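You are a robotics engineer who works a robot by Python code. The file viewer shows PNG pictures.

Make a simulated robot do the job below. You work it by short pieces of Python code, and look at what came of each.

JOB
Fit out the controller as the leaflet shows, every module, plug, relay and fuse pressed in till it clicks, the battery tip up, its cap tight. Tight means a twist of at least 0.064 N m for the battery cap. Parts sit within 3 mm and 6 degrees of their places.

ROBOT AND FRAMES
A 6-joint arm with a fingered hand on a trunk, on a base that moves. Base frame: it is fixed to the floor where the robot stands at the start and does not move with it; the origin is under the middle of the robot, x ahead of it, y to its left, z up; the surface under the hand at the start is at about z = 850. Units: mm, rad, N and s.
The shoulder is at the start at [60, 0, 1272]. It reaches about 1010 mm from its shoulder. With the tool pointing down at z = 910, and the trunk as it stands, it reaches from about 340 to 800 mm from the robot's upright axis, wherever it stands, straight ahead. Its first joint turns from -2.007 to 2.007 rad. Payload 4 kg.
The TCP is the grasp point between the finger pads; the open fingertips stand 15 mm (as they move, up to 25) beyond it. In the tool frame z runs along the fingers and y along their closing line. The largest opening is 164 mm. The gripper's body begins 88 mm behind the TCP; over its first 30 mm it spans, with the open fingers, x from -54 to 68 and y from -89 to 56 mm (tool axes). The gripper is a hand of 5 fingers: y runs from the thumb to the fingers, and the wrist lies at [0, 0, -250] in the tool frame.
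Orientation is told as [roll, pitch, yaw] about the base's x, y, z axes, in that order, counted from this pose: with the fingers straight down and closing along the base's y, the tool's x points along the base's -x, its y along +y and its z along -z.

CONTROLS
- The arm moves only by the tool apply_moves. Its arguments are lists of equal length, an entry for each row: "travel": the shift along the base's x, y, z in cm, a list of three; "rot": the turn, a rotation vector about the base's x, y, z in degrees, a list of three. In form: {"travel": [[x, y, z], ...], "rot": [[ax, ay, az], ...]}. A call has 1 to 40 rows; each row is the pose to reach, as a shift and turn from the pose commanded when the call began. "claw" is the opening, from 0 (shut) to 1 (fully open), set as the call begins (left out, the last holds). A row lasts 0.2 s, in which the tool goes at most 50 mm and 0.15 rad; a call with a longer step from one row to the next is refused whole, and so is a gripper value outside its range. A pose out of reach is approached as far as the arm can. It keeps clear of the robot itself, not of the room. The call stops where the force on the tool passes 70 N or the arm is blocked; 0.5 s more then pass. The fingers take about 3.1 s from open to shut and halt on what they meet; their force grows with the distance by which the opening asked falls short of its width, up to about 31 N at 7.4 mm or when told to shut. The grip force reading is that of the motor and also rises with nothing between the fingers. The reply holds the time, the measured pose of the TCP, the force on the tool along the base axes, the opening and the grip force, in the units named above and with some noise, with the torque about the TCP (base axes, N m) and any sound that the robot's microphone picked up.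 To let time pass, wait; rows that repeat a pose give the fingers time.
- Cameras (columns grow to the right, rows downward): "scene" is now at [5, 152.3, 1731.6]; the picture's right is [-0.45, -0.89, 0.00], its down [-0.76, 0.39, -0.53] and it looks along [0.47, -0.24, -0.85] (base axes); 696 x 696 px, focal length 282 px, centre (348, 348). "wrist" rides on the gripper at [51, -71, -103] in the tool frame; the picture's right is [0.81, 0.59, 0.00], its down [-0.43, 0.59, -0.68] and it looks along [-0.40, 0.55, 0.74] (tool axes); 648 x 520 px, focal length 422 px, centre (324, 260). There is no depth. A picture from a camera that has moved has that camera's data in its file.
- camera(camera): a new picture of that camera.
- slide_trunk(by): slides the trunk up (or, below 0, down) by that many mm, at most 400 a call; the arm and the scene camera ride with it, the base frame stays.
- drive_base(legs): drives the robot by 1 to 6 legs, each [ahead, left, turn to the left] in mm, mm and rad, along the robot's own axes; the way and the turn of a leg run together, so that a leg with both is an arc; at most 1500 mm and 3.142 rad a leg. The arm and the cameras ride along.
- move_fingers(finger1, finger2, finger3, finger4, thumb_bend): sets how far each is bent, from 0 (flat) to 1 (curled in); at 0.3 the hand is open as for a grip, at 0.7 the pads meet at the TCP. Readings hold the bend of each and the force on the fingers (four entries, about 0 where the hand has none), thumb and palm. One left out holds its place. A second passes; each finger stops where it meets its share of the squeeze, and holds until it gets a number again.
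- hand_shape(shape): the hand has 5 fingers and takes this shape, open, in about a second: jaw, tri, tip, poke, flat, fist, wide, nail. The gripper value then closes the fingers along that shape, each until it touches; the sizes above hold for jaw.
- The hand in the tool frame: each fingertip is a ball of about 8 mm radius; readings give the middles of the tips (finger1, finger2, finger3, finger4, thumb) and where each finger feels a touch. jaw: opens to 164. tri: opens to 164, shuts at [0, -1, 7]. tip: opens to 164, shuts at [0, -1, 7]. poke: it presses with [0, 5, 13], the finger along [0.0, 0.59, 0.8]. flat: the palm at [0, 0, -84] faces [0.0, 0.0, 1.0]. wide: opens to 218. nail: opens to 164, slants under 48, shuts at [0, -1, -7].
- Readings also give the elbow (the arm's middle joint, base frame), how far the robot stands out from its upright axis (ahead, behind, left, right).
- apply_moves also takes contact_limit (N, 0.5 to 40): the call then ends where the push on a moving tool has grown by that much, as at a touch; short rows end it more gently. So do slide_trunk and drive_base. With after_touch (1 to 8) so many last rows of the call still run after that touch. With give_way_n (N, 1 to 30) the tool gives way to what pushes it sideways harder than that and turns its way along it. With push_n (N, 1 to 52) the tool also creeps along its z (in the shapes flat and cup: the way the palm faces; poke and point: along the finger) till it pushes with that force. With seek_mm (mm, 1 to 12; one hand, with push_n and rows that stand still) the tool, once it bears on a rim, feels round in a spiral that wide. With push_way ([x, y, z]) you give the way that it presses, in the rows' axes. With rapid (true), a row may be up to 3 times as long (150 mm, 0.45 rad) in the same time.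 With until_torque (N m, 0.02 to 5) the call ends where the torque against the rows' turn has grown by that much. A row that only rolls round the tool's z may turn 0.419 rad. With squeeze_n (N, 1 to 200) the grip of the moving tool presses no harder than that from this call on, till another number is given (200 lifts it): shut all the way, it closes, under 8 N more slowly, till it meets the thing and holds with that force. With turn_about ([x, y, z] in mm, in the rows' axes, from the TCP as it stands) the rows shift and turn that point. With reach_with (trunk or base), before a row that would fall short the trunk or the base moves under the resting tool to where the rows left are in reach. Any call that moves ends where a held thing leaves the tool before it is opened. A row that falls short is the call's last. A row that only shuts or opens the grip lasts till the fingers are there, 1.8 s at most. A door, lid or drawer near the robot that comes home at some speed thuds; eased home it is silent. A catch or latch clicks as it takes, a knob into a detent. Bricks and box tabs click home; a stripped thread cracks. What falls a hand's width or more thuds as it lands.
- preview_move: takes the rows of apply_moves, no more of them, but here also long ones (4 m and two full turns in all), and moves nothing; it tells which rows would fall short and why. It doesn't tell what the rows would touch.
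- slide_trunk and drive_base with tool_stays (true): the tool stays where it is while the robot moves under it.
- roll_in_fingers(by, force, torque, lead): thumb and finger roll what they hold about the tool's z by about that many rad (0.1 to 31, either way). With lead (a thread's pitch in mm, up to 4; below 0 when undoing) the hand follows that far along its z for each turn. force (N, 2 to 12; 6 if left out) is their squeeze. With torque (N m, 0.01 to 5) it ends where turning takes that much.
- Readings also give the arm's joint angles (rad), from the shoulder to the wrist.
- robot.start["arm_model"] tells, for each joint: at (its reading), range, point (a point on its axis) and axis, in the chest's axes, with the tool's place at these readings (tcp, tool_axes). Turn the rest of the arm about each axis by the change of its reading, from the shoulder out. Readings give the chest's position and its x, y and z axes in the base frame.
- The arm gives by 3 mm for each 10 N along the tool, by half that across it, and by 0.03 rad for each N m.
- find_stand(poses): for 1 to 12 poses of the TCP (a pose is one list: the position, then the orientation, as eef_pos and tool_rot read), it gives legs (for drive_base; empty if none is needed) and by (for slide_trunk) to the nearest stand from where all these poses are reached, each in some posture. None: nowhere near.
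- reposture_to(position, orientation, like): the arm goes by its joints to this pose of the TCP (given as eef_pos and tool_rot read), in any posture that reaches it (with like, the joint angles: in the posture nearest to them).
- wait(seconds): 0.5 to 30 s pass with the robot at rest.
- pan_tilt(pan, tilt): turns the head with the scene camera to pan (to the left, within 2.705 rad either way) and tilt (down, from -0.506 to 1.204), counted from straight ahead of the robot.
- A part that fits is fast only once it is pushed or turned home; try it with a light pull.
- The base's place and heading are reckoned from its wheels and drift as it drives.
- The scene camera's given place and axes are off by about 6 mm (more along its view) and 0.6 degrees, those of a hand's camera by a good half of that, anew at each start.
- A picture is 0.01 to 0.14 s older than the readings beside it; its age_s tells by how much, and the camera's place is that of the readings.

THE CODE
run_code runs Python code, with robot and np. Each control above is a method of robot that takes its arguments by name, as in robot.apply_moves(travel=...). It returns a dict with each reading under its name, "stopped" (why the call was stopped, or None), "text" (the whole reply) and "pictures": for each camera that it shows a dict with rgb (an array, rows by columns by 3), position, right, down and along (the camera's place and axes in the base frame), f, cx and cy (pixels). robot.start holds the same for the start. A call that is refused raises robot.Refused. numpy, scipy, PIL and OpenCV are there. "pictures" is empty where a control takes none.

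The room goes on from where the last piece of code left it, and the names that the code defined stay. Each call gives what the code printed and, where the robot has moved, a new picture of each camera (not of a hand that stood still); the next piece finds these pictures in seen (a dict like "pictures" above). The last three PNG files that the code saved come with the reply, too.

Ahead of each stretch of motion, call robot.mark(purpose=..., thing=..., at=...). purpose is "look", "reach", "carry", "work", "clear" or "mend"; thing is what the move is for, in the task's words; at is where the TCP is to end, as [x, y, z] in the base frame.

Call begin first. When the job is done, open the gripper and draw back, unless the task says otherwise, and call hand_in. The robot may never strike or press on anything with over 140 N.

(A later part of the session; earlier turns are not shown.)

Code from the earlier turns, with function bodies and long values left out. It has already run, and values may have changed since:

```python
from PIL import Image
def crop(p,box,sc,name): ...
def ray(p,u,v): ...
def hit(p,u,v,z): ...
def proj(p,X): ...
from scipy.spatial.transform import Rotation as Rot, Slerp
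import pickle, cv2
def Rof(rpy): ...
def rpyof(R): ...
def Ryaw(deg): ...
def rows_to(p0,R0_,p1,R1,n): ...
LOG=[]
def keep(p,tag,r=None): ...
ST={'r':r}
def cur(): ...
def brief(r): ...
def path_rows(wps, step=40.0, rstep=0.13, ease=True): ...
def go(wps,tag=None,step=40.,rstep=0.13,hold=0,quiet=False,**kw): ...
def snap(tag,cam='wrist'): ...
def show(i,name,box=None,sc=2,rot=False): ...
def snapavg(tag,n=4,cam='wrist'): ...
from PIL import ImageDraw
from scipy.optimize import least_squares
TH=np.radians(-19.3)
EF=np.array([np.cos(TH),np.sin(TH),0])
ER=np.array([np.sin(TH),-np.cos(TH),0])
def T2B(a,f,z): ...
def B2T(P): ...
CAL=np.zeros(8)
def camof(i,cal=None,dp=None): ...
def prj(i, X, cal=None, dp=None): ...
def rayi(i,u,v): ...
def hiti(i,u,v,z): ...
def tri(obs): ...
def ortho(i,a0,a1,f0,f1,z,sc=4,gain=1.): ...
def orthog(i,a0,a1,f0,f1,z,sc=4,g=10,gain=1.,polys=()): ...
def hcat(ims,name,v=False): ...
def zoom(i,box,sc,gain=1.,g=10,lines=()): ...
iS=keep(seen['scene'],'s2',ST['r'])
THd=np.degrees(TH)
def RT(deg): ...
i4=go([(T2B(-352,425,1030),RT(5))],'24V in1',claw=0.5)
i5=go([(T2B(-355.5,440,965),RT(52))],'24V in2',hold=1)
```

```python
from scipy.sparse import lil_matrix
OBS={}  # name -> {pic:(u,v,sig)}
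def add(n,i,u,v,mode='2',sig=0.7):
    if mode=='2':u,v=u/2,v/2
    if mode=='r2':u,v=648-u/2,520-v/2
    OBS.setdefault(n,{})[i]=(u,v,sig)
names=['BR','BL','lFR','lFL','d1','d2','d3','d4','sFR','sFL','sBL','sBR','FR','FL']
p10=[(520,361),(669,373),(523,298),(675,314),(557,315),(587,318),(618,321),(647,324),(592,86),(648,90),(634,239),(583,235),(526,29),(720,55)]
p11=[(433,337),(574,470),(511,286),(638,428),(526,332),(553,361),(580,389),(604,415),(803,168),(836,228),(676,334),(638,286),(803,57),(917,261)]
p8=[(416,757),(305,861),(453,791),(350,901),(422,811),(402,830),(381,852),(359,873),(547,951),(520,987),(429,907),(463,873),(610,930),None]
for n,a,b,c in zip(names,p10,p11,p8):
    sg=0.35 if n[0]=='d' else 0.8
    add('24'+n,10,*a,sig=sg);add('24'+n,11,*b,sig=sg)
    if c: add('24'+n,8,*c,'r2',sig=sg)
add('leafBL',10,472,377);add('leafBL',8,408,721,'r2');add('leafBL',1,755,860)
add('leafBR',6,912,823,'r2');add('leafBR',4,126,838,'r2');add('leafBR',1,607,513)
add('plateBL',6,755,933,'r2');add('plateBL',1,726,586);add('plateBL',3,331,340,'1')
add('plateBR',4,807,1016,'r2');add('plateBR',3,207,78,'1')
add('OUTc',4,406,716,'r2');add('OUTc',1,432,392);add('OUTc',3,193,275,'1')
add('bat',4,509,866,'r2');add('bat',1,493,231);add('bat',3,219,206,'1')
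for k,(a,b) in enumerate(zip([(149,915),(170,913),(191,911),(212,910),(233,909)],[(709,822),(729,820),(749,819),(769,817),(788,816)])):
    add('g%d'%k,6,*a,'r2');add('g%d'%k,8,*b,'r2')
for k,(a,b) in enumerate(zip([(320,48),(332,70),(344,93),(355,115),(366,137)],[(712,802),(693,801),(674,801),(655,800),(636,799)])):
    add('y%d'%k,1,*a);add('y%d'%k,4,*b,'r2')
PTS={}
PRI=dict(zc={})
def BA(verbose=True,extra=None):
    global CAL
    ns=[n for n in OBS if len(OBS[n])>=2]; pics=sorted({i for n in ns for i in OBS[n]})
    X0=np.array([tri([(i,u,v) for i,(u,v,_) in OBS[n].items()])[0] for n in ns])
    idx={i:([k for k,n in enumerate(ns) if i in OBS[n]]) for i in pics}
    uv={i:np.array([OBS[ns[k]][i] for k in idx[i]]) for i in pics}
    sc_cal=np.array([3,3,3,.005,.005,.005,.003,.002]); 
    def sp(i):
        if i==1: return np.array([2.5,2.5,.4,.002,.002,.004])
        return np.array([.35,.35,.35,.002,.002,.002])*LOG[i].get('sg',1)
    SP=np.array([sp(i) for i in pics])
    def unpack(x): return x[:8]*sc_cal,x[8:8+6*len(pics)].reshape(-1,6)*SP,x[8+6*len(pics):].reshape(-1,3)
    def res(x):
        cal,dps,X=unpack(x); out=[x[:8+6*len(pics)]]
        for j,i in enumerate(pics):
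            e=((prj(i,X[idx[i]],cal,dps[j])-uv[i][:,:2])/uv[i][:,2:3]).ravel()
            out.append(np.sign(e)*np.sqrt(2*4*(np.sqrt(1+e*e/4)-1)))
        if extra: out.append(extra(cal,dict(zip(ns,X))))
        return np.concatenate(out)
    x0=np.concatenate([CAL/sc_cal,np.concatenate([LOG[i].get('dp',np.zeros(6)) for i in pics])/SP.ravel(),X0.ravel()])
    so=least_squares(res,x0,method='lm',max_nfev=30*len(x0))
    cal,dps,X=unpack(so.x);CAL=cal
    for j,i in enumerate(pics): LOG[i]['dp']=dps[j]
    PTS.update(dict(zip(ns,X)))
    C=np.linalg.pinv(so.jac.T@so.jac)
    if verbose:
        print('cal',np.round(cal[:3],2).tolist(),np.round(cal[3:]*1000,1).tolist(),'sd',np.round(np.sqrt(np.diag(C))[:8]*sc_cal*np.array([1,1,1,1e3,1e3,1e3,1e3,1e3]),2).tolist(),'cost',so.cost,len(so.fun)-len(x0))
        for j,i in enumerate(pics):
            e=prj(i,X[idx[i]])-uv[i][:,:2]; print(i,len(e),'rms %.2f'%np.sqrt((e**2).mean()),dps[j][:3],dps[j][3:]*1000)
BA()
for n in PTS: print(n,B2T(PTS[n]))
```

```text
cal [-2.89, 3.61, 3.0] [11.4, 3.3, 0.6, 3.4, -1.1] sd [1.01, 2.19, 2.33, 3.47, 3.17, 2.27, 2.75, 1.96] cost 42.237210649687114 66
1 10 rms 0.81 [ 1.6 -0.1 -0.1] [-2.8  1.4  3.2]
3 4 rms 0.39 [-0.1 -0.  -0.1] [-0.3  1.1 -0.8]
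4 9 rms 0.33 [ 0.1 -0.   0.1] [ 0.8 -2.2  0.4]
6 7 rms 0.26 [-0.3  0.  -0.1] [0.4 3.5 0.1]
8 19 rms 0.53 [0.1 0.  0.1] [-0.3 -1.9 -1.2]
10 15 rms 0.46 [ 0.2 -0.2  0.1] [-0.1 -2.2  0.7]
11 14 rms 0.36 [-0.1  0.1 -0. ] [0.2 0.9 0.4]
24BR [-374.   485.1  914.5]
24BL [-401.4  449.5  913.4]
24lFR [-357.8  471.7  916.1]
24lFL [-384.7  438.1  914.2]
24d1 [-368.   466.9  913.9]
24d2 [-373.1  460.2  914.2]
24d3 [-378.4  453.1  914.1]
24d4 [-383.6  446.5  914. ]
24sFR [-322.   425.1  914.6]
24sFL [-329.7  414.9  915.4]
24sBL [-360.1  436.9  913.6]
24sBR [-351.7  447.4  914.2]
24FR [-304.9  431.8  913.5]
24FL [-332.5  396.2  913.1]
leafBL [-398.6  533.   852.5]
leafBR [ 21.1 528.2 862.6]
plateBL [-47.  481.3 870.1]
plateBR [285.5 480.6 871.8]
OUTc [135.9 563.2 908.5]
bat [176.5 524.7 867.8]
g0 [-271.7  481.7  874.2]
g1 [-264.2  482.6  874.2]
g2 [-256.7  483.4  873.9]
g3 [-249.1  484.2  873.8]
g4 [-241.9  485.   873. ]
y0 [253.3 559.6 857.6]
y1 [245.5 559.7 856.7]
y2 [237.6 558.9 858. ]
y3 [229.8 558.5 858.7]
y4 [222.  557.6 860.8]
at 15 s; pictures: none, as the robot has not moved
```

```python
def tipsB(r): 
    return np.array(r['eef_pos'])+np.array(r['fingertips'])@Rof(r['tool_rot']).T
def circ(i,X,rad,cal=None,dp=None):
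    o=camof(i,cal,dp)[0]; d=X-o; d/=np.linalg.norm(d); e1=np.cross(d,[0,0,1.]);e1/=np.linalg.norm(e1);e2=np.cross(d,e1)
    t=np.linspace(0,2*np.pi,40)[:,None]; return prj(i,X+rad*(np.cos(t)*e1+np.sin(t)*e2),cal,dp)
r=ST['r'];T=tipsB(r)
a=zoom(11,(130,30,560,420),1.8,lines=[circ(11,X,8,np.zeros(8),np.zeros(6)) for X in T[[1,2,4]]])
b=zoom(11,(130,30,560,420),1.8,lines=[circ(11,X,8,CAL,np.zeros(6)) for X in T[[1,2,4]]])
hcat([a,b],'a.png')
for i in (1,3,4,6,8,10,11):
    p=LOG[i];R=Rof(p['rpy']);print(i,(p['position']-p['eef'])@R,np.round(p['along']@R,4).tolist(),np.round(p['right']@R,4).tolist())
```

```text
1 [  49.8  -70.5 -103.4] [-0.3974, 0.5514, 0.7336] [0.8092, 0.5876, -0.0033]
3 [  49.8  -70.1 -103.2] [-0.3994, 0.5502, 0.7333] [0.8086, 0.5883, -0.001]
4 [  51.2  -70.6 -104.6] [-0.3954, 0.5478, 0.7372] [0.8093, 0.5873, -0.0023]
6 [  48.8  -70.3 -105. ] [-0.3988, 0.5476, 0.7356] [0.8086, 0.5883, 0.0004]
8 [  51.4  -71.2 -102.4] [-0.3968, 0.5492, 0.7356] [0.8095, 0.587, -0.0015]
10 [  50.7  -70.5 -104.2] [-0.3993, 0.5477, 0.7352] [0.808, 0.5892, 0.0]
11 [  52.3  -71.7 -104. ] [-0.3992, 0.5474, 0.7356] [0.8092, 0.5874, 0.002]
at 15 s; pictures: a.png
```

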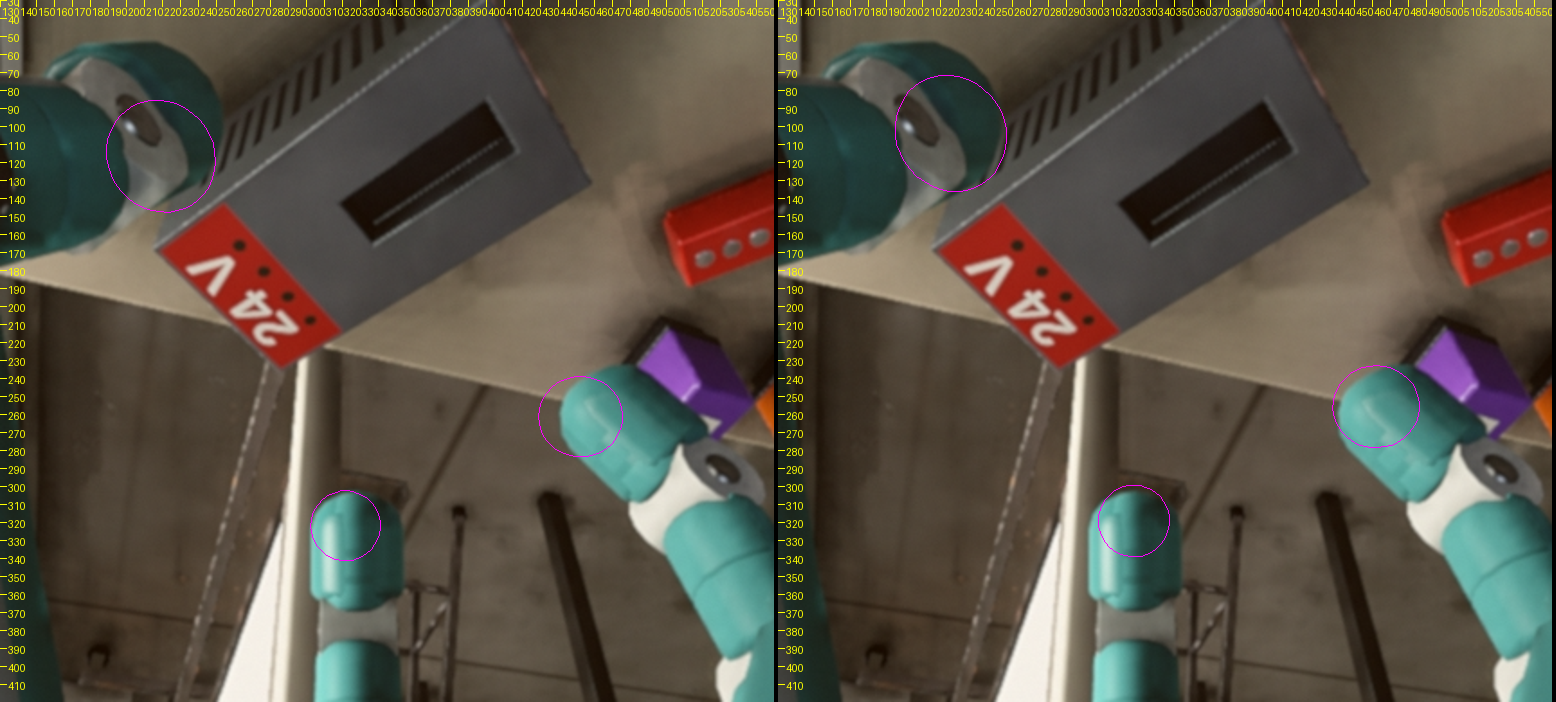

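```python
np.set_printoptions(precision=2,suppress=True,linewidth=170)
print(LOG[11]['position'],LOG[11]['along']*1000,LOG[11]['right']*1000,LOG[11]['age_s'],LOG[11]['eef'])
p=seen['wrist'];print(p['position'],p['along']*1000,p['right']*1000)
print(LOG[7]['position'],LOG[8]['position'],LOG[5]['position'],LOG[6]['position'])
r=robot.camera(camera='wrist');print(r['text'],r['taken'])
for k in range(2):
    r=robot.wait(seconds=0.5);p=robot.camera(camera='wrist')['pictures']['wrist']
    print(r['eef_pos'],r['tool_rot'],r['joint angles'],r['chest position'],p['position'],p['along']*1000,p['right']*1000, np.abs(p['rgb'].astype(float)-LOG[11]['rgb']).mean())
ST['r']=r
```

```text
[ 529.6  102.4 1069.9] [  41.3  673.9 -737.7] [-998.    61.9    0.6] 0.018 [535.  190.7 965.6]
[ 529.6  102.4 1069.9] [  41.3  673.9 -737.7] [-998.    61.9    0.6]
[ 425.5  162.5 1182.9] [ 425.5  162.5 1182.9] [ 388.   -44.  1205.2] [ 388.   -44.  1205.2]
taken 
[534.9, 190.7, 965.6] [-0.001, 0.004, 0.566] [-0.407, 0.841, 0.0, 1.52, -0.003, 0.78, -1.726] [-77.0, -46.8, 1271.6] [ 529.5  102.4 1069.9] [  42.   673.9 -737.7] [-998.    62.9    0.6] 3.695090416270972
[534.9, 190.7, 965.6] [-0.001, 0.004, 0.566] [-0.407, 0.841, 0.0, 1.52, -0.003, 0.78, -1.726] [-77.0, -46.8, 1271.6] [ 529.5  102.4 1070. ] [  42.   673.9 -737.7] [-998.    62.9    0.6] 2.768499723013612
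at 16 s; pictures: scene, wrist
```

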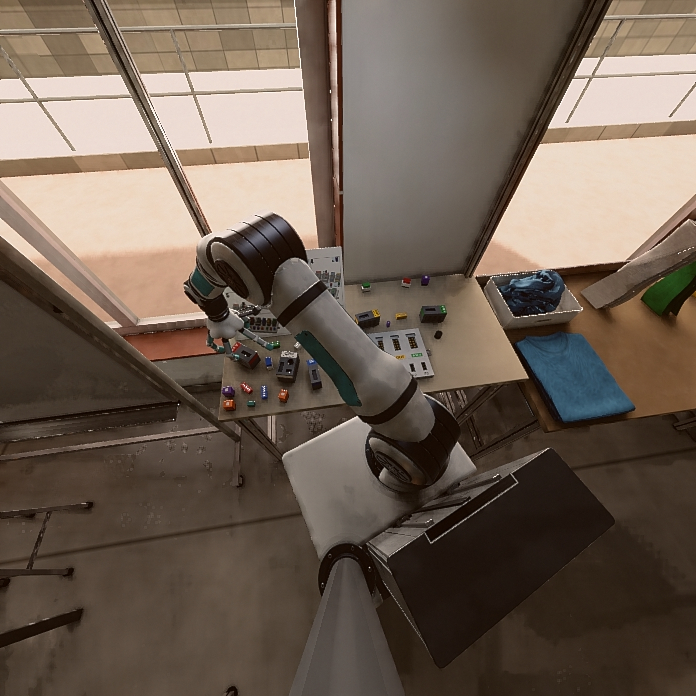

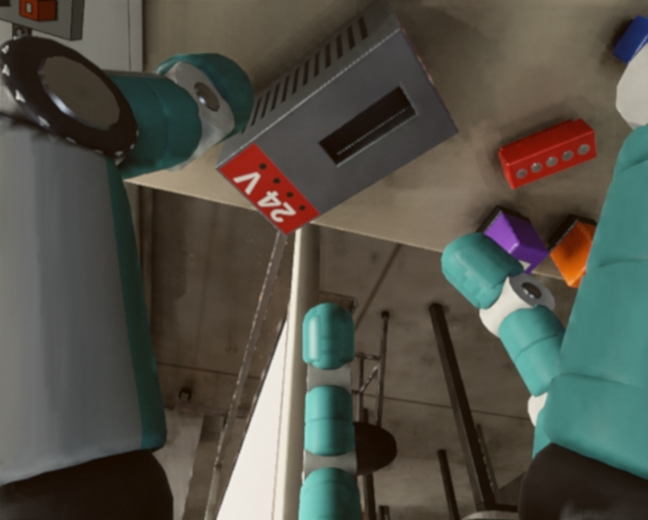

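```python
def est_mount():
    ps=[];Rs=[]
    for p in LOG:
        if p['cx']==324 and 'eef' in p:
            R=Rof(p['rpy']); ps.append((p['position']-p['eef'])@R); Rs.append(R.T@np.stack([p['right'],p['down'],p['along']],1))
    return np.mean(ps,0),Rot.from_matrix(np.array(Rs)).mean().as_matrix()
NP,NR=est_mount();print(NP,NR)
NP=np.array([50.8,-70.7,-103.5])
def tool_of(p):
    Rm=np.stack([p['right'],p['down'],p['along']],1);U,_,Vt=np.linalg.svd(Rm);R=U@Vt@NR.T
    return p['position']-R@NP,R
for i in (4,6,8,10,11):
    P,R=tool_of(LOG[i]);print(i,P,rpyof(R)*1000,LOG[i]['eef'],LOG[i]['rpy']*1000)
def cur():
    p=robot.camera(camera='wrist')['pictures']['wrist']; return tool_of(p)
c=T2B(-353.2,440.7,910);R=RT(52.3)
tgt=c+R[:,1]*3.2
robot.mark(purpose='reach',thing='24 V module',at=list(tgt))
go([(tgt,R)],'24V down',step=25,claw=0.42)
```

```text
[  50.47  -70.73 -103.82] [[ 0.81 -0.43 -0.4 ]
 [ 0.59  0.59  0.55]
 [-0.   -0.68  0.74]]
4 [ 389.07 -379.28 1090.73] [   -2.45     0.01 -1217.38] [ 389.4 -380.  1089.9] [   -1.    -3. -1218.]
6 [ 471.09  -70.77 1101.9 ] [    0.95    -2.6  -1257.63] [ 470.2  -68.8 1100.4] [    2.    -2. -1257.]
8 [ 508.41  135.59 1079.49] [   -0.95    -3.08 -1258.  ] [ 509.1  135.  1080.6] [   -1.    -4. -1259.]
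10 [ 516.68  191.23 1029.14] [   1.53    7.36 -247.6 ] [ 516.4  191.2 1028.4] [   2.    8. -246.]
11 [534.52 188.95 966.09] [ -2.96   1.98 566.45] [535.  190.7 965.6] [ -1.   4. 566.]
t: 17.3 | eef_pos: [530.3, 191.6, 910.4] | tool_rot: [0.003, -0.003, 0.575] | contact_force: [0.9, -0.9, 0.1] | ft_torque: [-0.02, -0.03, 0.01] | grip_width: 67.7 | grasp_force: 0.0 | bend: [0.0, 0.53, 0.53, 0.0, 0.54] | finger forces: [0.0, 0.0, 0.0, 0.0, 0.0, 0.1] | fingertips: [[111.6, -35.9, -8.8], [25.5, 33.0, 7.5], [-25.1, 34.6, 6.6], [-110.8, -35.3, -9.0], [-0.6, -42.5, 6.7]] | joints allow a turn about the tool's z of: [4.712, -1.222]
pic 12 24V down
at 17 s; pictures: scene, wrist
```

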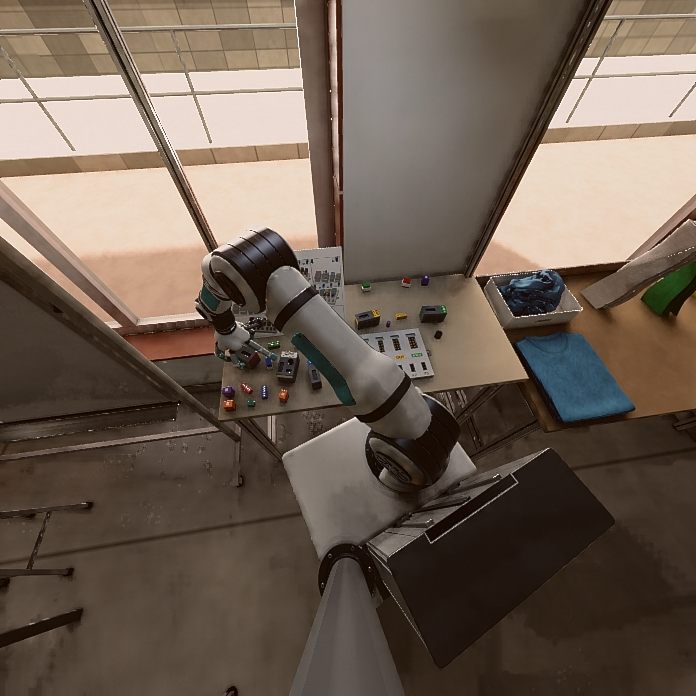

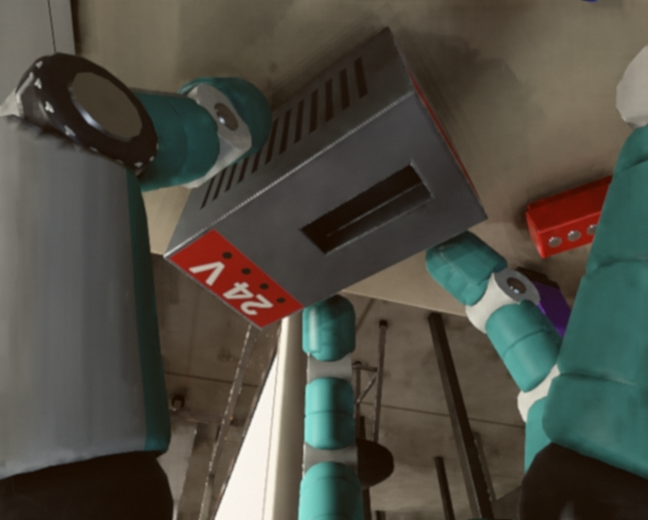

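```python
def patch(i,X,e1,e2,h1,h2,sc):
    aa=(np.arange(int(2*h1*sc))+.5)/sc-h1; ff=(np.arange(int(2*h2*sc))+.5)/sc-h2
    A,F=np.meshgrid(aa,ff); P=X+A[...,None]*e1+F[...,None]*e2
    uv=(prj(i,P)-.5).astype(np.float32)
    ok=uv[...,0].min()>1 and uv[...,1].min()>1 and uv[...,0].max()<646 and uv[...,1].max()<518
    return cv2.remap(LOG[i]['rgb'].astype(np.float32),uv[...,0],uv[...,1],cv2.INTER_CUBIC),ok
def match(ref,i,X,h=(8,8),srch=4,e1=None,e2=None,sc=4,blur=0.5):
    e1=ER if e1 is None else e1; e2=EF if e2 is None else e2
    t,ok=patch(ref,X,e1,e2,h[0],h[1],sc); s_,_=patch(i,X,e1,e2,h[0]+srch,h[1]+srch,sc); _,ok2=patch(i,X,e1,e2,h[0],h[1],1)
    if not(ok and ok2): return None
    t=cv2.GaussianBlur(t,(0,0),blur*sc);s_=cv2.GaussianBlur(s_,(0,0),blur*sc)
    m=cv2.matchTemplate(s_,t,cv2.TM_CCOEFF_NORMED);y,x=np.unravel_index(m.argmax(),m.shape)
    if x in(0,m.shape[1]-1) or y in(0,m.shape[0]-1): return None
    dx=.5*(m[y,x-1]-m[y,x+1])/(m[y,x-1]-2*m[y,x]+m[y,x+1]);dy=.5*(m[y-1,x]-m[y+1,x])/(m[y-1,x]-2*m[y,x]+m[y+1,x])
    d=(np.array([x+dx,y+dy])/sc-srch)
    return prj(i,X+d[0]*e1+d[1]*e2),m.max(),d
def track(name,ref,X,pics,h=(8,8),thr=0.85,sig=0.25,**kw):
    o={}
    for i in pics:
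        if i==ref: continue
        m=match(ref,i,X,h,**kw)
        if m and m[1]>thr: o[i]=(m[0][0],m[0][1],sig)
    if o:
        u=prj(ref,X);o[ref]=(u[0],u[1],sig);OBS[name]=o
    return sorted(o)
def dirs(deg):
    t=np.radians(deg); return np.cos(t)*ER+np.sin(t)*EF, -np.sin(t)*ER+np.cos(t)*EF
e1,e2=dirs(52.3);c24=T2B(-353.2,440.7,914)
for k in (1,2,3,4):
    print(track('24d%d'%k,11,PTS['24d%d'%k],[8,10,12],h=(3,2.5),e1=e1,e2=e2,thr=0.7,srch=3))
for k,x in enumerate((-12,0,12)): print(track('24t%d'%k,11,c24+e1*x+e2*35,[8,10,12],h=(6,6),e1=e1,e2=e2,thr=0.7,srch=3))
for n,uv in dict(BR=(165,257),BL=(261,329),FR=(416,90),FL=(487,218),sFR=(412,162),sFL=(434,198),sBL=(327,255),sBR=(301,229)).items(): add('24'+n,12,*uv,'1',1.0)
# leaflet patches between 6 and 8
lb,lr=PTS['leafBL'],PTS['leafBR'];le1=(lr-lb)/np.linalg.norm(lr-lb);le1[2]=0;le2=0.5*EF+np.array([0,0,.866])
for x in range(130,300,28):
  for y in (40,70,110,140,170):
    print(track('L%d_%d'%(x,y),6,lb+le1*x+le2*y+[0,0,2],[8],h=(12,12),e1=le1,e2=le2,srch=5,sc=3,thr=0.9),end=' ')
BA()
robot.mark(purpose='reach',thing='24 V module',at=list(tgt))
r=robot.apply_moves(travel=[[0,0,0]],rot=[[0,0,0]],claw=0);ST['r']=r;brief(r)
snap('24V gripped')
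```

```text
[8, 10, 11, 12]
[8, 10, 11, 12]
[8, 10, 11, 12]
[8, 10, 11, 12]
[8, 10, 11, 12]
[8, 10, 11, 12]
[8, 10, 11, 12]
[6, 8] [6, 8] [6, 8] [] [] [6, 8] [6, 8] [6, 8] [6, 8] [] [] [] [6, 8] [6, 8] [6, 8] [6, 8] [] [6, 8] [6, 8] [6, 8] [6, 8] [6, 8] [6, 8] [] [] [6, 8] [] [] [] [] [] [] [] [] [] cal [-2.11, 2.93, 2.2] [7.8, 1.7, -1.6, 3.6, -0.0] sd [0.7, 2.13, 2.28, 3.11, 2.22, 1.9, 2.7, 1.89] cost 71.92764216985569 123
1 10 rms 0.92 [ 1.6  -0.19 -0.15] [-2.94  1.43  3.72]
3 4 rms 0.40 [-0.06 -0.04 -0.11] [-0.68  1.38 -0.63]
4 9 rms 0.35 [0.11 0.02 0.15] [ 1.18 -2.28  0.35]
6 25 rms 0.25 [-0.28  0.02 -0.21] [ 0.66  3.96 -1.75]
8 40 rms 0.41 [0.1  0.04 0.25] [-1.59 -2.21  0.22]
10 18 rms 0.47 [ 0.27 -0.11  0.04] [-0.23 -2.41  1.1 ]
11 17 rms 0.37 [-0.28  0.56  0.05] [ 2.38  1.67 -0.1 ]
12 15 rms 0.39 [ 0.11 -0.49 -0.06] [-1.17 -0.47  0.25]
t: 19.7 | eef_pos: [530.3, 191.1, 911.7] | tool_rot: [0.003, -0.001, 0.575] | contact_force: [-0.2, -0.2, 0.4] | mean force: [-0.01, -0.04, 0.0] | ft_torque: [0.03, 0.0, -0.01] | grip_width: 47.3 | grasp_force: 30.9 | bend: [0.18, 0.6, 0.6, 0.22, 0.58] | finger forces: [0.1, 15.1, 16.3, 0.0, 31.5, 0.1] | fingertips: [[99.4, -32.4, 0.8], [15.8, 24.5, 6.2], [-15.9, 25.0, 5.7], [-94.6, -30.6, 1.4], [0.1, -30.0, 5.9]] | touch: [-, [15.8, 19.2, 5.8], [-16.4, 20.2, 6.1], -, [-0.7, -25.6, 5.9]] | joints allow a turn about the tool's z of: [4.712, -1.222]
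pic 13 24V gripped
at 20 s; pictures: scene, wrist
```

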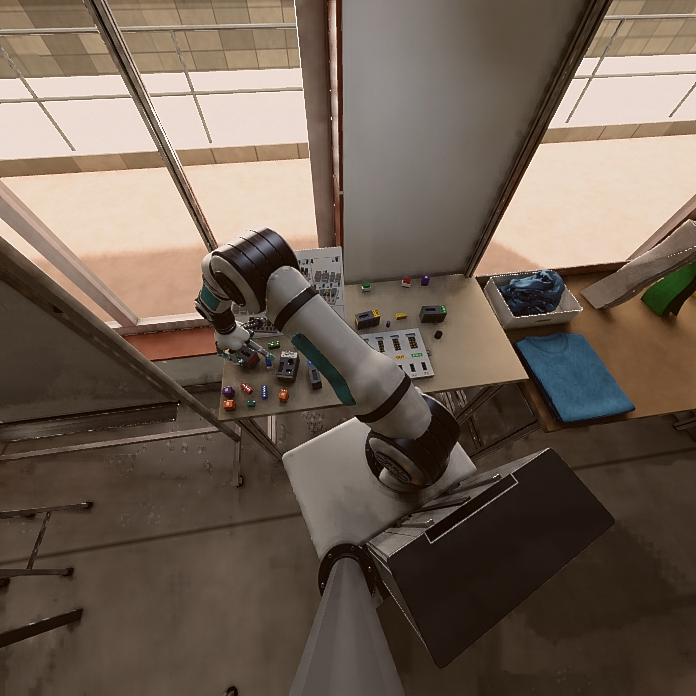

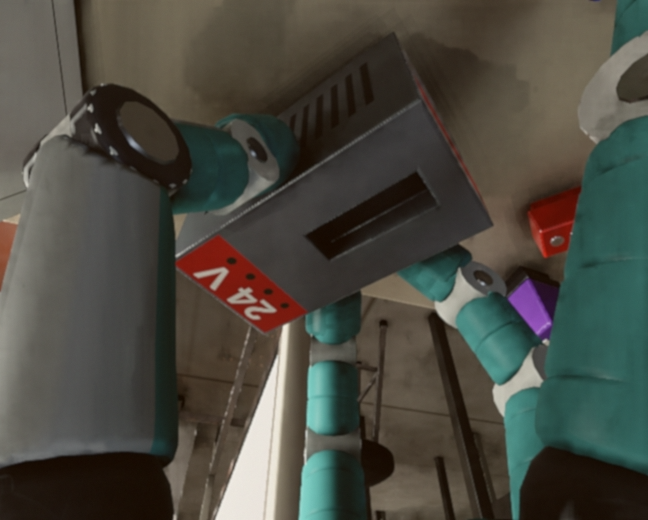

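```python
robot.mark(purpose='carry',thing='24 V module',at=list(T2B(-18,420,935)))
P,R=cur()
i=go([(P+[0,0,55],R),(T2B(-320,430,1000),RT(45)),(T2B(-130,410,1010),RT(15))],'carry24 a')
i=go([(T2B(-18,420,975),RT(-0.3))],'carry24 b',hold=1)
show(i-1,'a.png');show(i,'b.png')
orthog(3,-70,130,270,500,871,5).save('c.png')
```

```text
t: 22.7 | eef_pos: [431.8, -11.6, 1010.3] | tool_rot: [0.001, 0.002, -0.07] | contact_force: [0.1, -0.1, -2.8] | ft_torque: [0.01, 0.0, 0.02] | grip_width: 46.8 | grasp_force: 30.9 | bend: [0.27, 0.6, 0.6, 0.27, 0.58] | finger forces: [0.0, 17.3, 17.4, 0.1, 34.7, 0.0] | fingertips: [[88.2, -29.8, 5.2], [17.2, 24.0, 5.9], [-17.1, 23.9, 4.8], [-90.2, -29.1, 5.1], [-0.5, -30.8, 5.4]] | touch: [-, [17.7, 20.3, 6.3], [-16.7, 20.1, 5.3], -, [-0.8, -26.7, 5.8]] | joints allow a turn about the tool's z of: [4.363, -1.571]
pic 14 carry24 a
t: 24.1 | eef_pos: [400.6, -121.4, 974.1] | tool_rot: [0.005, -0.001, -0.342] | contact_force: [0.5, -0.5, -1.7] | ft_torque: [0.02, -0.01, 0.05] | grip_width: 46.9 | grasp_force: 30.8 | bend: [0.27, 0.6, 0.6, 0.27, 0.58] | finger forces: [0.0, 17.7, 17.5, 0.0, 35.4, 0.0] | fingertips: [[88.2, -29.8, 5.2], [17.2, 24.0, 5.9], [-17.1, 23.9, 4.8], [-90.2, -29.1, 5.1], [-0.5, -30.8, 5.4]] | touch: [-, [17.4, 19.0, 5.6], [-17.9, 19.2, 6.2], -, [0.1, -26.8, 6.0]] | joints allow a turn about the tool's z of: [4.363, -1.571]
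pic 15 carry24 b
at 24 s; pictures: scene, wrist, a.png, b.png, c.png
```

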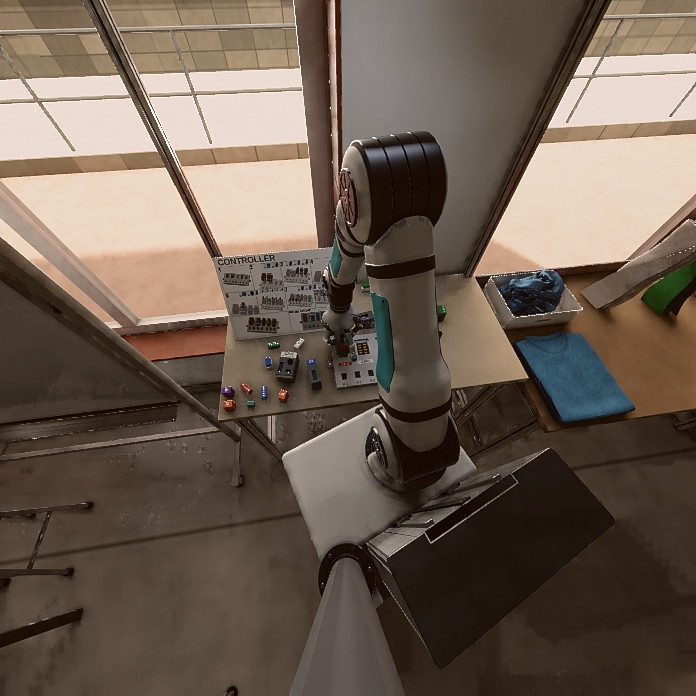

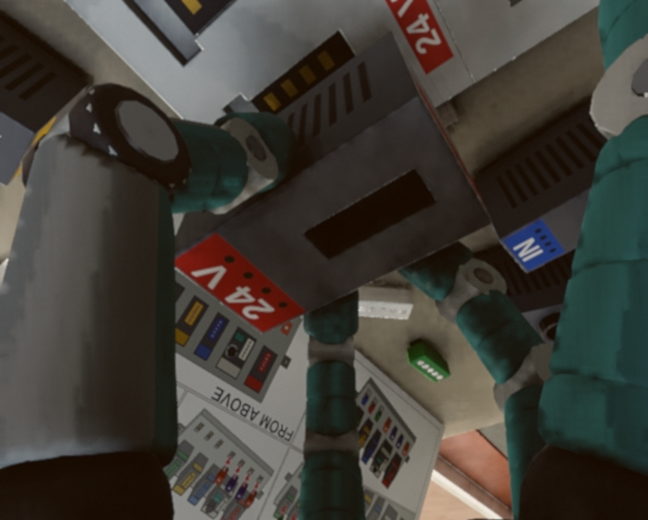

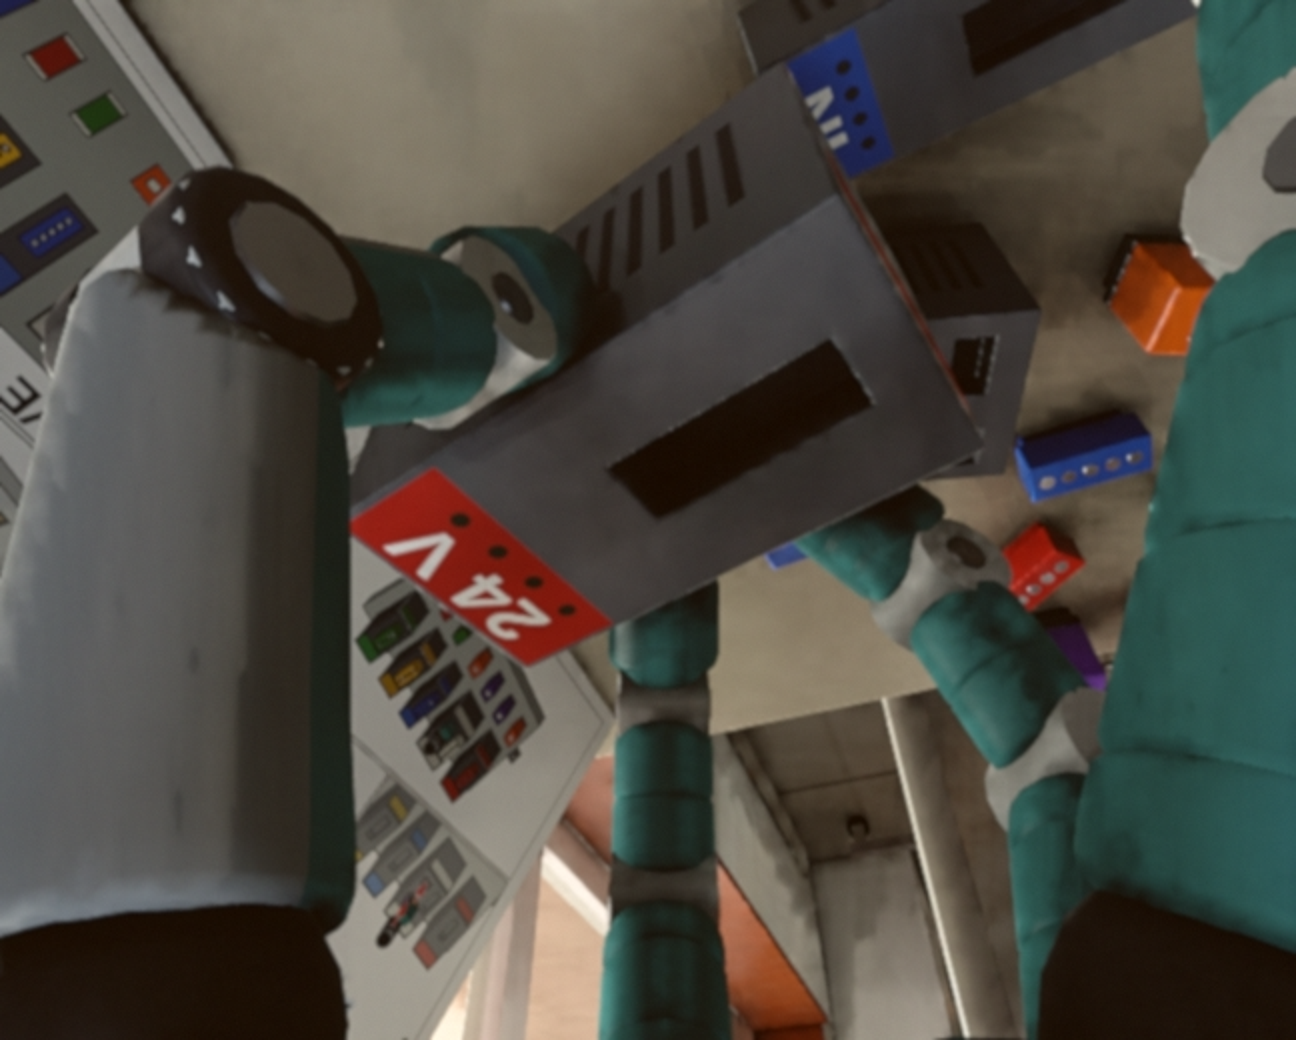

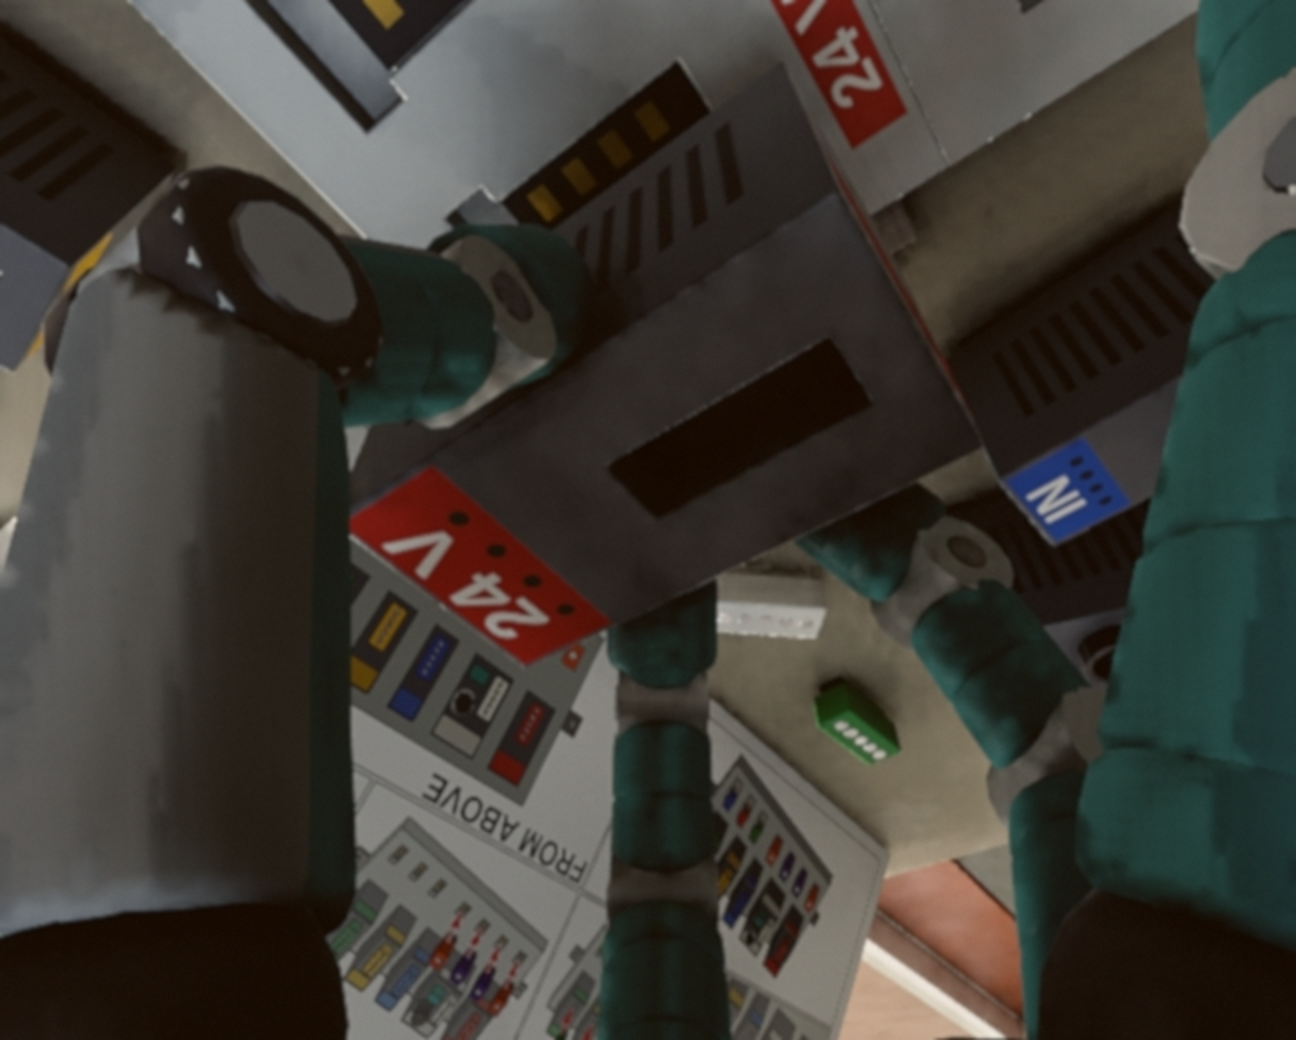

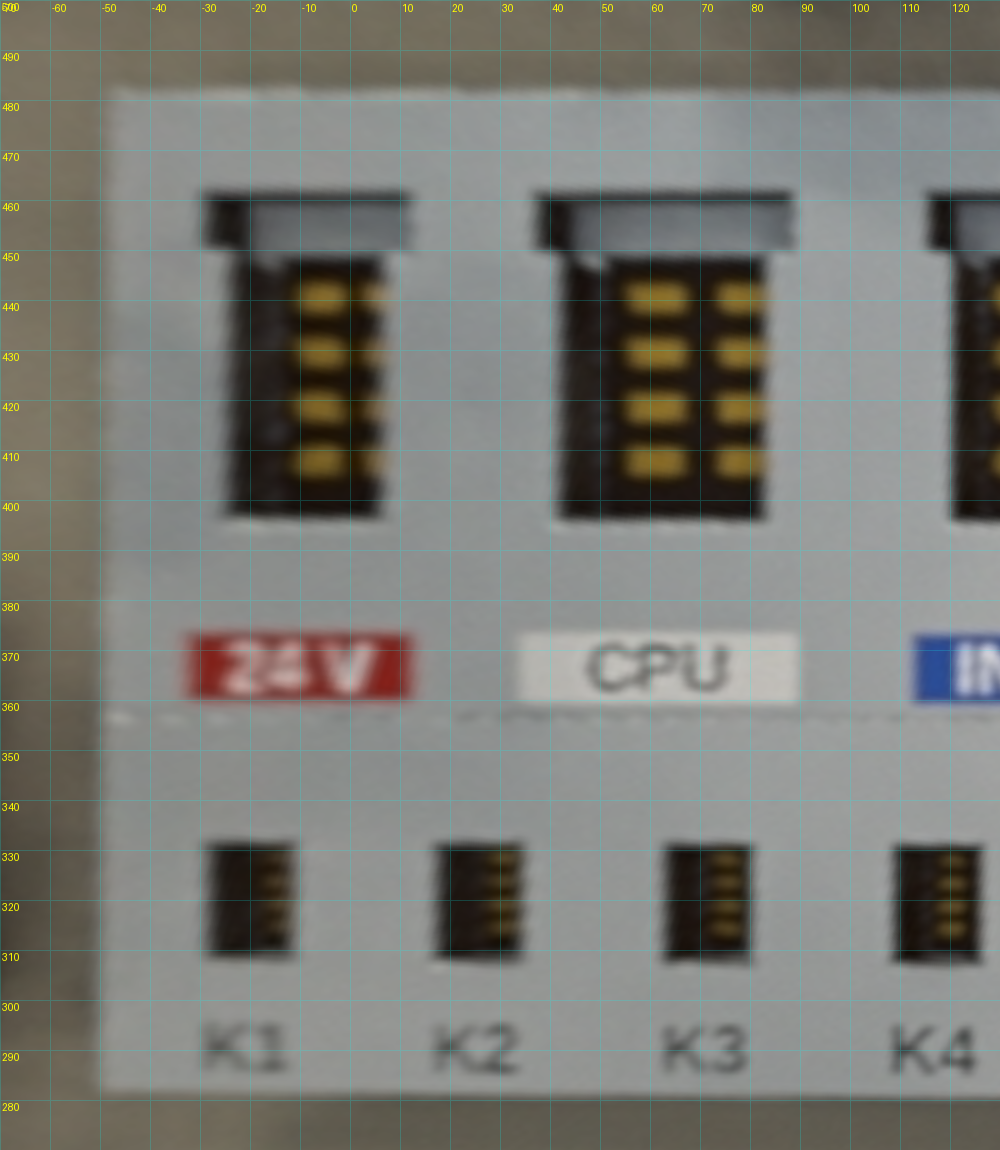

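```python
import time
def BA(verbose=True,extra=None,pics_fixed=()):
    global CAL
    ns=[n for n in OBS if len(OBS[n])>=2]; pics=sorted({i for n in ns for i in OBS[n]})
    X0=np.array([PTS[n] if n in PTS else tri([(i,u,v) for i,(u,v,_) in OBS[n].items()])[0] for n in ns])
    idx={i:np.array([k for k,n in enumerate(ns) if i in OBS[n]]) for i in pics}
    uv={i:np.array([OBS[ns[k]][i] for k in idx[i]]) for i in pics}
    sc_cal=np.array([3,3,3,.006,.006,.006,.002,.0005]); 
    def sp(i):
        if 'sp' in LOG[i]: return LOG[i]['sp']
        return np.array([.6,.6,.6,.002,.002,.002])
    SP=np.array([sp(i) for i in pics]);npar=8+6*len(pics)
    def unpack(x): return x[:8]*sc_cal,x[8:npar].reshape(-1,6)*SP,x[npar:].reshape(-1,3)
    def rob(e): return np.sign(e)*np.sqrt(8*(np.sqrt(1+e*e/4)-1))
    def ri(j,cal,dp,X):
        i=pics[j]; return ((prj(i,X,cal,dp)-uv[i][:,:2])/uv[i][:,2:3]).ravel()
    x=np.concatenate([CAL/sc_cal,np.concatenate([LOG[i].get('dp',np.zeros(6)) for i in pics])/SP.ravel(),X0.ravel()])
    def ex(x):
        cal,dps,X=unpack(x); return np.array(extra(cal,dict(zip(pics,dps)),dict(zip(ns,X)))) if extra else np.zeros(0)
    for it in range(8):
        cal,dps,X=unpack(x);H=np.zeros((len(x),len(x)));g=np.zeros(len(x));H[:npar,:npar]+=np.eye(npar);g[:npar]+=x[:npar];cost=x[:npar]@x[:npar];nobs=0
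        for j,i in enumerate(pics):
            Xi=X[idx[i]];e=ri(j,cal,dps[j],Xi);m=len(e);cols=np.concatenate([np.arange(8),8+6*j+np.arange(6),(npar+3*idx[i][:,None]+np.arange(3)).ravel()]);J=np.zeros((m,len(cols)))
            for k in range(8): d=np.zeros(8);d[k]=1e-3*sc_cal[k];J[:,k]=(ri(j,cal+d,dps[j],Xi)-e)/1e-3
            for k in range(6): d=np.zeros(6);d[k]=1e-3*SP[j,k];J[:,8+k]=(ri(j,cal,dps[j]+d,Xi)-e)/1e-3
            for k in range(3):
                d=np.zeros(3);d[k]=1e-3;de=(ri(j,cal,dps[j],Xi+d)-e)/1e-3;J[np.arange(m),14+3*(np.arange(m)//2)+k]=de
            w=1/(1+(e/2.5)**2);H[np.ix_(cols,cols)]+=J.T@(J*w[:,None]);g[cols]+=J.T@(w*e);cost+=(w*e*e).sum();nobs+=m
        if extra:
            e=ex(x);J=np.zeros((len(e),len(x)))
            for k in range(len(x)): x2=x.copy();x2[k]+=1e-3;J[:,k]=(ex(x2)-e)/1e-3
            H+=J.T@J;g+=J.T@e;cost+=e@e
        H[npar:,npar:]+=1e-5*np.eye(len(x)-npar)
        dx=np.linalg.solve(H,-g);x=x+dx
        if np.abs(dx).max()<0.02: break
    cal,dps,X=unpack(x);CAL=cal
    for j,i in enumerate(pics): LOG[i]['dp']=dps[j]
    PTS.update(dict(zip(ns,X)))
    C=np.linalg.inv(H)
    print('cal',np.round(cal[:3],2).tolist(),np.round(cal[3:]*1000,1).tolist(),'sd',np.round(np.sqrt(np.diag(C))[:8]*sc_cal*np.array([1,1,1,1e3,1e3,1e3,1e3,1e3]),2).tolist(),'chi2 %.0f'%cost,nobs-3*len(ns), 'extra',ex(x)[:12])
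    if verbose:
        for j,i in enumerate(pics):
            e=prj(i,X[idx[i]])-uv[i][:,:2]; P,R=tool_of(LOG[i])
            print(i,len(e),'med %.2f'%np.median(np.abs(e)),dps[j][:3],dps[j][3:]*1000,' eef-cam',LOG[i]['eef']-P,Rot.from_matrix(Rof(LOG[i]['rpy'])@R.T).as_rotvec()*1000)
LOG[1]['sp']=np.array([2.5,2.5,.6,.002,.002,.004])
LOG[13]['sp']=np.array([4,4,.8,.02,.02,.02])
for k in [n for n in OBS if n[0]=='L']: del OBS[k]; PTS.pop(k,None)
LP=np.array([v for n,v in PTS.items() if n in('leafBL','leafBR')])
def leafpt(x,y): return T2B(-398.5+x,532-x*0.008,855)+le2*y
def track_leaf(pics,srch=6):
  cnt={}
  for x in range(30,410,27):
    for y in (30,55,80,105,130,160,190):
        X=PTS.get('L%d_%d'%(x,y),leafpt(x,y)); ref=8 if x<215 else 6
        t,ok=patch(ref,X,ER,le2,12,12,2)
        g=t.mean(2); gx,gy=np.gradient(cv2.GaussianBlur(g,(0,0),1.5)); ev=np.linalg.eigvalsh([[(gx*gx).mean(),(gx*gy).mean()],[(gx*gy).mean(),(gy*gy).mean()]])
        if not ok or ev[0]<0.6: continue
        for i in track('L%d_%d'%(x,y),ref,X,pics,h=(12,12),e1=ER,e2=le2,srch=srch,sc=3,thr=0.93,sig=0.3,blur=0.9): cnt[i]=cnt.get(i,0)+1
  print(cnt)
track_leaf([6,8,14,15,3,1,10,11],7)
add('s24FR',15,681,60);add('s24FR',1,870,481);add('s24FR',3,390.5,299.5,'1',1.5)
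add('lab24BL',15,856,148);add('lab24BL',1,921,523);
add('lab24FL',15,906,110);add('lab24FL',1,950,519);
add('cpuTBL',15,368,133);add('cpuTBL',1,726,462);add('cpuTBL',6,1007,1001,'r2')
add('24TBR',15,445,221);add('24TBR',1,741,500);add('24TBR',6,936,997,'r2')
add('24TBL',1,754,555);add('24TBL',6,813,995,'r2')
add('leafBL',14,614,716);add('leafBL',15,889,849)
PL={}
for n,(a,f) in dict(t24=(-10,366.5),tCPU=(61,366.5),tIN=(128,366),tOUT=(186,365.5),t010=(247,365),K1=(-20,290),K2=(25,290),K3=(71,290),K4=(116,289),F1=(175,289),F2=(218,289),F3=(260,288)).items():
    PL[n]=T2B(a,f,871);print(n,track('P'+n,3,PL[n],[1,15],h=(13,9),srch=5,blur=1.0,thr=0.85),end=' ')
for k in (1,2,3,4): track('24d%d'%k,11,PTS['24d%d'%k],[8,10,12],h=(3,2.5),e1=e1,e2=e2,thr=0.7,srch=3)
for k in (1,2,3,4):
    m=match(11,13,PTS['24d%d'%k]+RT(52.3)[:,1]*0,h=(12,8),e1=e1,e2=e2,srch=5)
LOG[13]['dp']=np.concatenate([-RT(52.3)[:,1]*2.5,np.zeros(3)])
for k in (1,2,3,4): print(track('24d%d'%k,11,PTS['24d%d'%k],[8,10,12,13],h=(3,2.5),e1=e1,e2=e2,thr=0.7,srch=2.5))
for k in (0,1,2): print(track('24t%d'%k,11,PTS['24t%d'%k],[8,10,12,13],h=(6,6),e1=e1,e2=e2,thr=0.7,srch=3))
for n,uv in dict(BL=(264,334),FR=(421,98),FL=(493,225),sFR=(416.5,170),sFL=(439,204),sBL=(330,259.5),sBR=(305,235),lFR=(218,234),lFL=(307,312)).items(): add('24'+n,13,*uv,'1',1.0)
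def truetool(i,cal=None,dp=None):
    pos,Rm=camof(i,cal,dp)[:2]; cal=CAL if cal is None else cal
    Rn=Rm@Rot.from_rotvec(-cal[3:6]).as_matrix(); R=Rn@NR.T
    return pos-Rn@cal[:3]-R@NP,R
def extra(cal,dps,X):
    P,R=truetool(13,cal,dps[13]);c=(X['24BR']+X['24BL']+X['24FR']+X['24FL'])/4
    out=[(((c-P)@R)[1]+3.3)/0.5]
    z=[X[n][2] for n in X if n[0]=='P' or n in('s24FR','lab24BL','lab24FL','cpuTBL','24TBR','24TBL','plateBL','plateBR')]
    out+=list((np.array(z)-np.mean(z))/0.15)
    z=[X[n][2] for n in X if n[:2]=='24' and n[2]!='T']
    out+=list((np.array(z)-np.mean(z))/0.15)
    return out
t=time.time();BA(extra=extra);print(time.time()-t)
for n in PTS:
    if n[0]!='L':print(n,B2T(PTS[n]),end='; ')
```

```text
{8: 35, 14: 13, 1: 39, 15: 21, 6: 63, 3: 40}
t24 [1, 3] tCPU [1, 3] tIN [1, 3] tOUT [1, 3] t010 [] K1 [1, 3] K2 [1, 3] K3 [1, 3] K4 [1, 3] F1 [] F2 [] F3 [] [8, 10, 11, 12, 13]
[8, 10, 11, 12, 13]
[8, 10, 11, 12, 13]
[8, 10, 11, 12, 13]
[8, 10, 11, 12, 13]
[8, 10, 11, 12, 13]
[8, 10, 11, 12, 13]
cal [-2.35, 1.75, 1.39] [-0.1, 3.3, -1.4, -0.1, -0.0] sd [0.54, 2.07, 2.22, 1.52, 1.63, 1.53, 1.63, 0.48] chi2 133 370 extra [-0.03 -0.08 -0.03  0.08 -0.12  0.06 -0.13  0.24 -0.12  0.01  0.04  0.01]
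1 63 med 0.05 [ 1.39  0.57 -0.07] [-1.06  0.05 -0.34]  eef-cam [-0.92 -0.57 -0.12] [-3.46 -0.55 -0.33]
3 53 med 0.04 [-0.3  -0.2   0.25] [ 0.18 -0.14  0.08]  eef-cam [-1.19 -0.81  0.05] [-2.39  1.55  0.56]
4 9 med 0.13 [0.2  0.02 0.36] [ 0.8  -1.47 -0.35]  eef-cam [ 0.33 -0.72 -0.83] [-2.33 -2.4  -0.62]
6 73 med 0.03 [-0.36  0.53 -0.94] [1.69 2.65 0.11]  eef-cam [-0.89  1.97 -1.5 ] [ 0.89 -0.82  0.64]
8 57 med 0.03 [ 0.02 -0.26  0.59] [-2.4  -0.77 -0.91]  eef-cam [ 0.69 -0.59  1.11] [-0.89 -0.23 -1.  ]
10 18 med 0.15 [ 0.56 -0.5  -0.04] [-0.62 -1.62  1.31]  eef-cam [-0.28 -0.03 -0.74] [0.61 0.51 1.6 ]
11 17 med 0.13 [-0.33  0.65  0.29] [ 0.98  0.82 -0.61]  eef-cam [ 0.48  1.75 -0.49] [ 0.57  2.75 -0.46]
12 15 med 0.10 [ 0.17 -0.36 -0.07] [-0.54  0.19 -0.22]  eef-cam [ 1.42  0.12 -0.03] [3.86 0.98 1.24]
13 16 med 0.13 [ 0.36 -0.01  0.06] [-6.24 -5.58 -0.08]  eef-cam [0.93 0.86 2.13] [1.2  3.63 2.25]
14 14 med 0.03 [-0.58  0.26  0.1 ] [1.59 0.91 0.37]  eef-cam [-0.64  0.29 -0.11] [2.28 1.61 0.74]
15 27 med 0.05 [ 0.53 -0.16 -0.5 ] [-0.73  0.43  0.65]  eef-cam [ 0.91  0.66 -1.66] [0.64 2.63 1.65]
0.761681318283081
24BR [-373.43  484.82  916.54]; 24BL [-400.39  449.31  916.52]; 24lFR [-357.76  471.59  916.55]; 24lFL [-383.91  437.71  916.55]; 24d1 [-366.96  466.39  916.58]; 24d2 [-372.24  459.71  916.58]; 24d3 [-377.48  452.73  916.57]; 24d4 [-382.59  446.19  916.57]; 24sFR [-321.31  424.82  916.54]; 24sFL [-329.37  414.46  916.59]; 24sBL [-358.8   436.64  916.46]; 24sBR [-350.79  447.    916.52]; 24FR [-304.04  431.62  916.49]; 24FL [-331.51  396.34  916.52]; leafBL [-397.41  531.64  857.78]; leafBR [ 20.23 529.12 862.77]; plateBL [-48.64 480.9  876.05]; plateBR [284.95 480.4  876.06]; OUTc [137.1  561.08 915.43]; bat [176.97 523.37 874.94]; g0 [-271.07  481.18  878.41]; g1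 [-263.63  482.07  878.45]; g2 [-256.19  482.87  878.28]; g3 [-248.68  483.6   878.29]; g4 [-241.45  484.43  877.53]; y0 [252.68 555.84 869.35]; y1 [245.13 556.04 868.4 ]; y2 [237.44 555.29 869.45]; y3 [229.81 555.03 870.  ]; y4 [222.23 554.24 871.8 ]; 24t0 [-387.31  452.22  916.55]; 24t1 [-379.93  461.61  916.54]; 24t2 [-372.61  471.14  916.57]; s24FR [  7.02 394.43 876.08]; lab24BL [-32.03 372.14 876.05]; lab24FL [-31.35 359.07 876.07]; cpuTBL [ 37.14 461.   876.05]; 24TBR [ 12.13 461.42 876.1 ]; 24TBL [-29.6  461.31 876.05]; Pt24 [-10.13 365.88 876.07]; PtCPU [ 61.56 365.99 876.07]; PtIN [128.79 365.69 876.07]; PtOUT [186.79 365.29 876.07]; PK1 [-19.88 289.49 876.06]; PK2 [ 25.57 289.69 876.06]; PK3 [ 71.9  289.92 876.07]; PK4 [117.07 289.09 876.07];
at 24 s; pictures: none, as the robot has not moved
```

```python
LPs=np.array([PTS[n] for n in PTS if n[0]=='L' and len(OBS.get(n,{}))>=3]);m=LPs.mean(0);U,S_,Vt=np.linalg.svd(LPs-m);nrm=Vt[2]*np.sign(Vt[2][2]);print(len(LPs),nrm,np.degrees(np.arcsin(nrm[2])),np.std((LPs-m)@nrm))
l1=np.cross([0,0,1.],nrm);l1/=np.linalg.norm(l1);l1*=np.sign(l1@ER);l2=np.cross(nrm,l1);l2*=np.sign(l2[2]);print(np.degrees(np.arctan2(l1@EF,l1@ER)))
def leafhit(i,u,v):
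    o,d=rayi(i,u,v);return o+d*((m-o)@nrm)/(d@nrm)
c=leafhit(6,322,160)
im,_=patch(6,c,l1,-l2,70,42,10)
im=(255*np.clip(im/150,0,1)**0.8).astype(np.uint8);Image.fromarray(im).save('a.png')
print(B2T(leafhit(6,192,108.5)),B2T(leafhit(8,444,159.5)))
hcat([orthog(3,-60,100,350,490,876.05,5,gain=1.3),orthog(15,-60,100,350,490,876.05,5,gain=1.3)],'b.png')
```

```text
54 [-0.82  0.29  0.5 ] 30.077594915542978 0.11840693915528702
-0.02021718171281415
[ 20.96 530.43 860.26] [-397.55  530.32  859.82]
at 24 s; pictures: a.png, b.png
```

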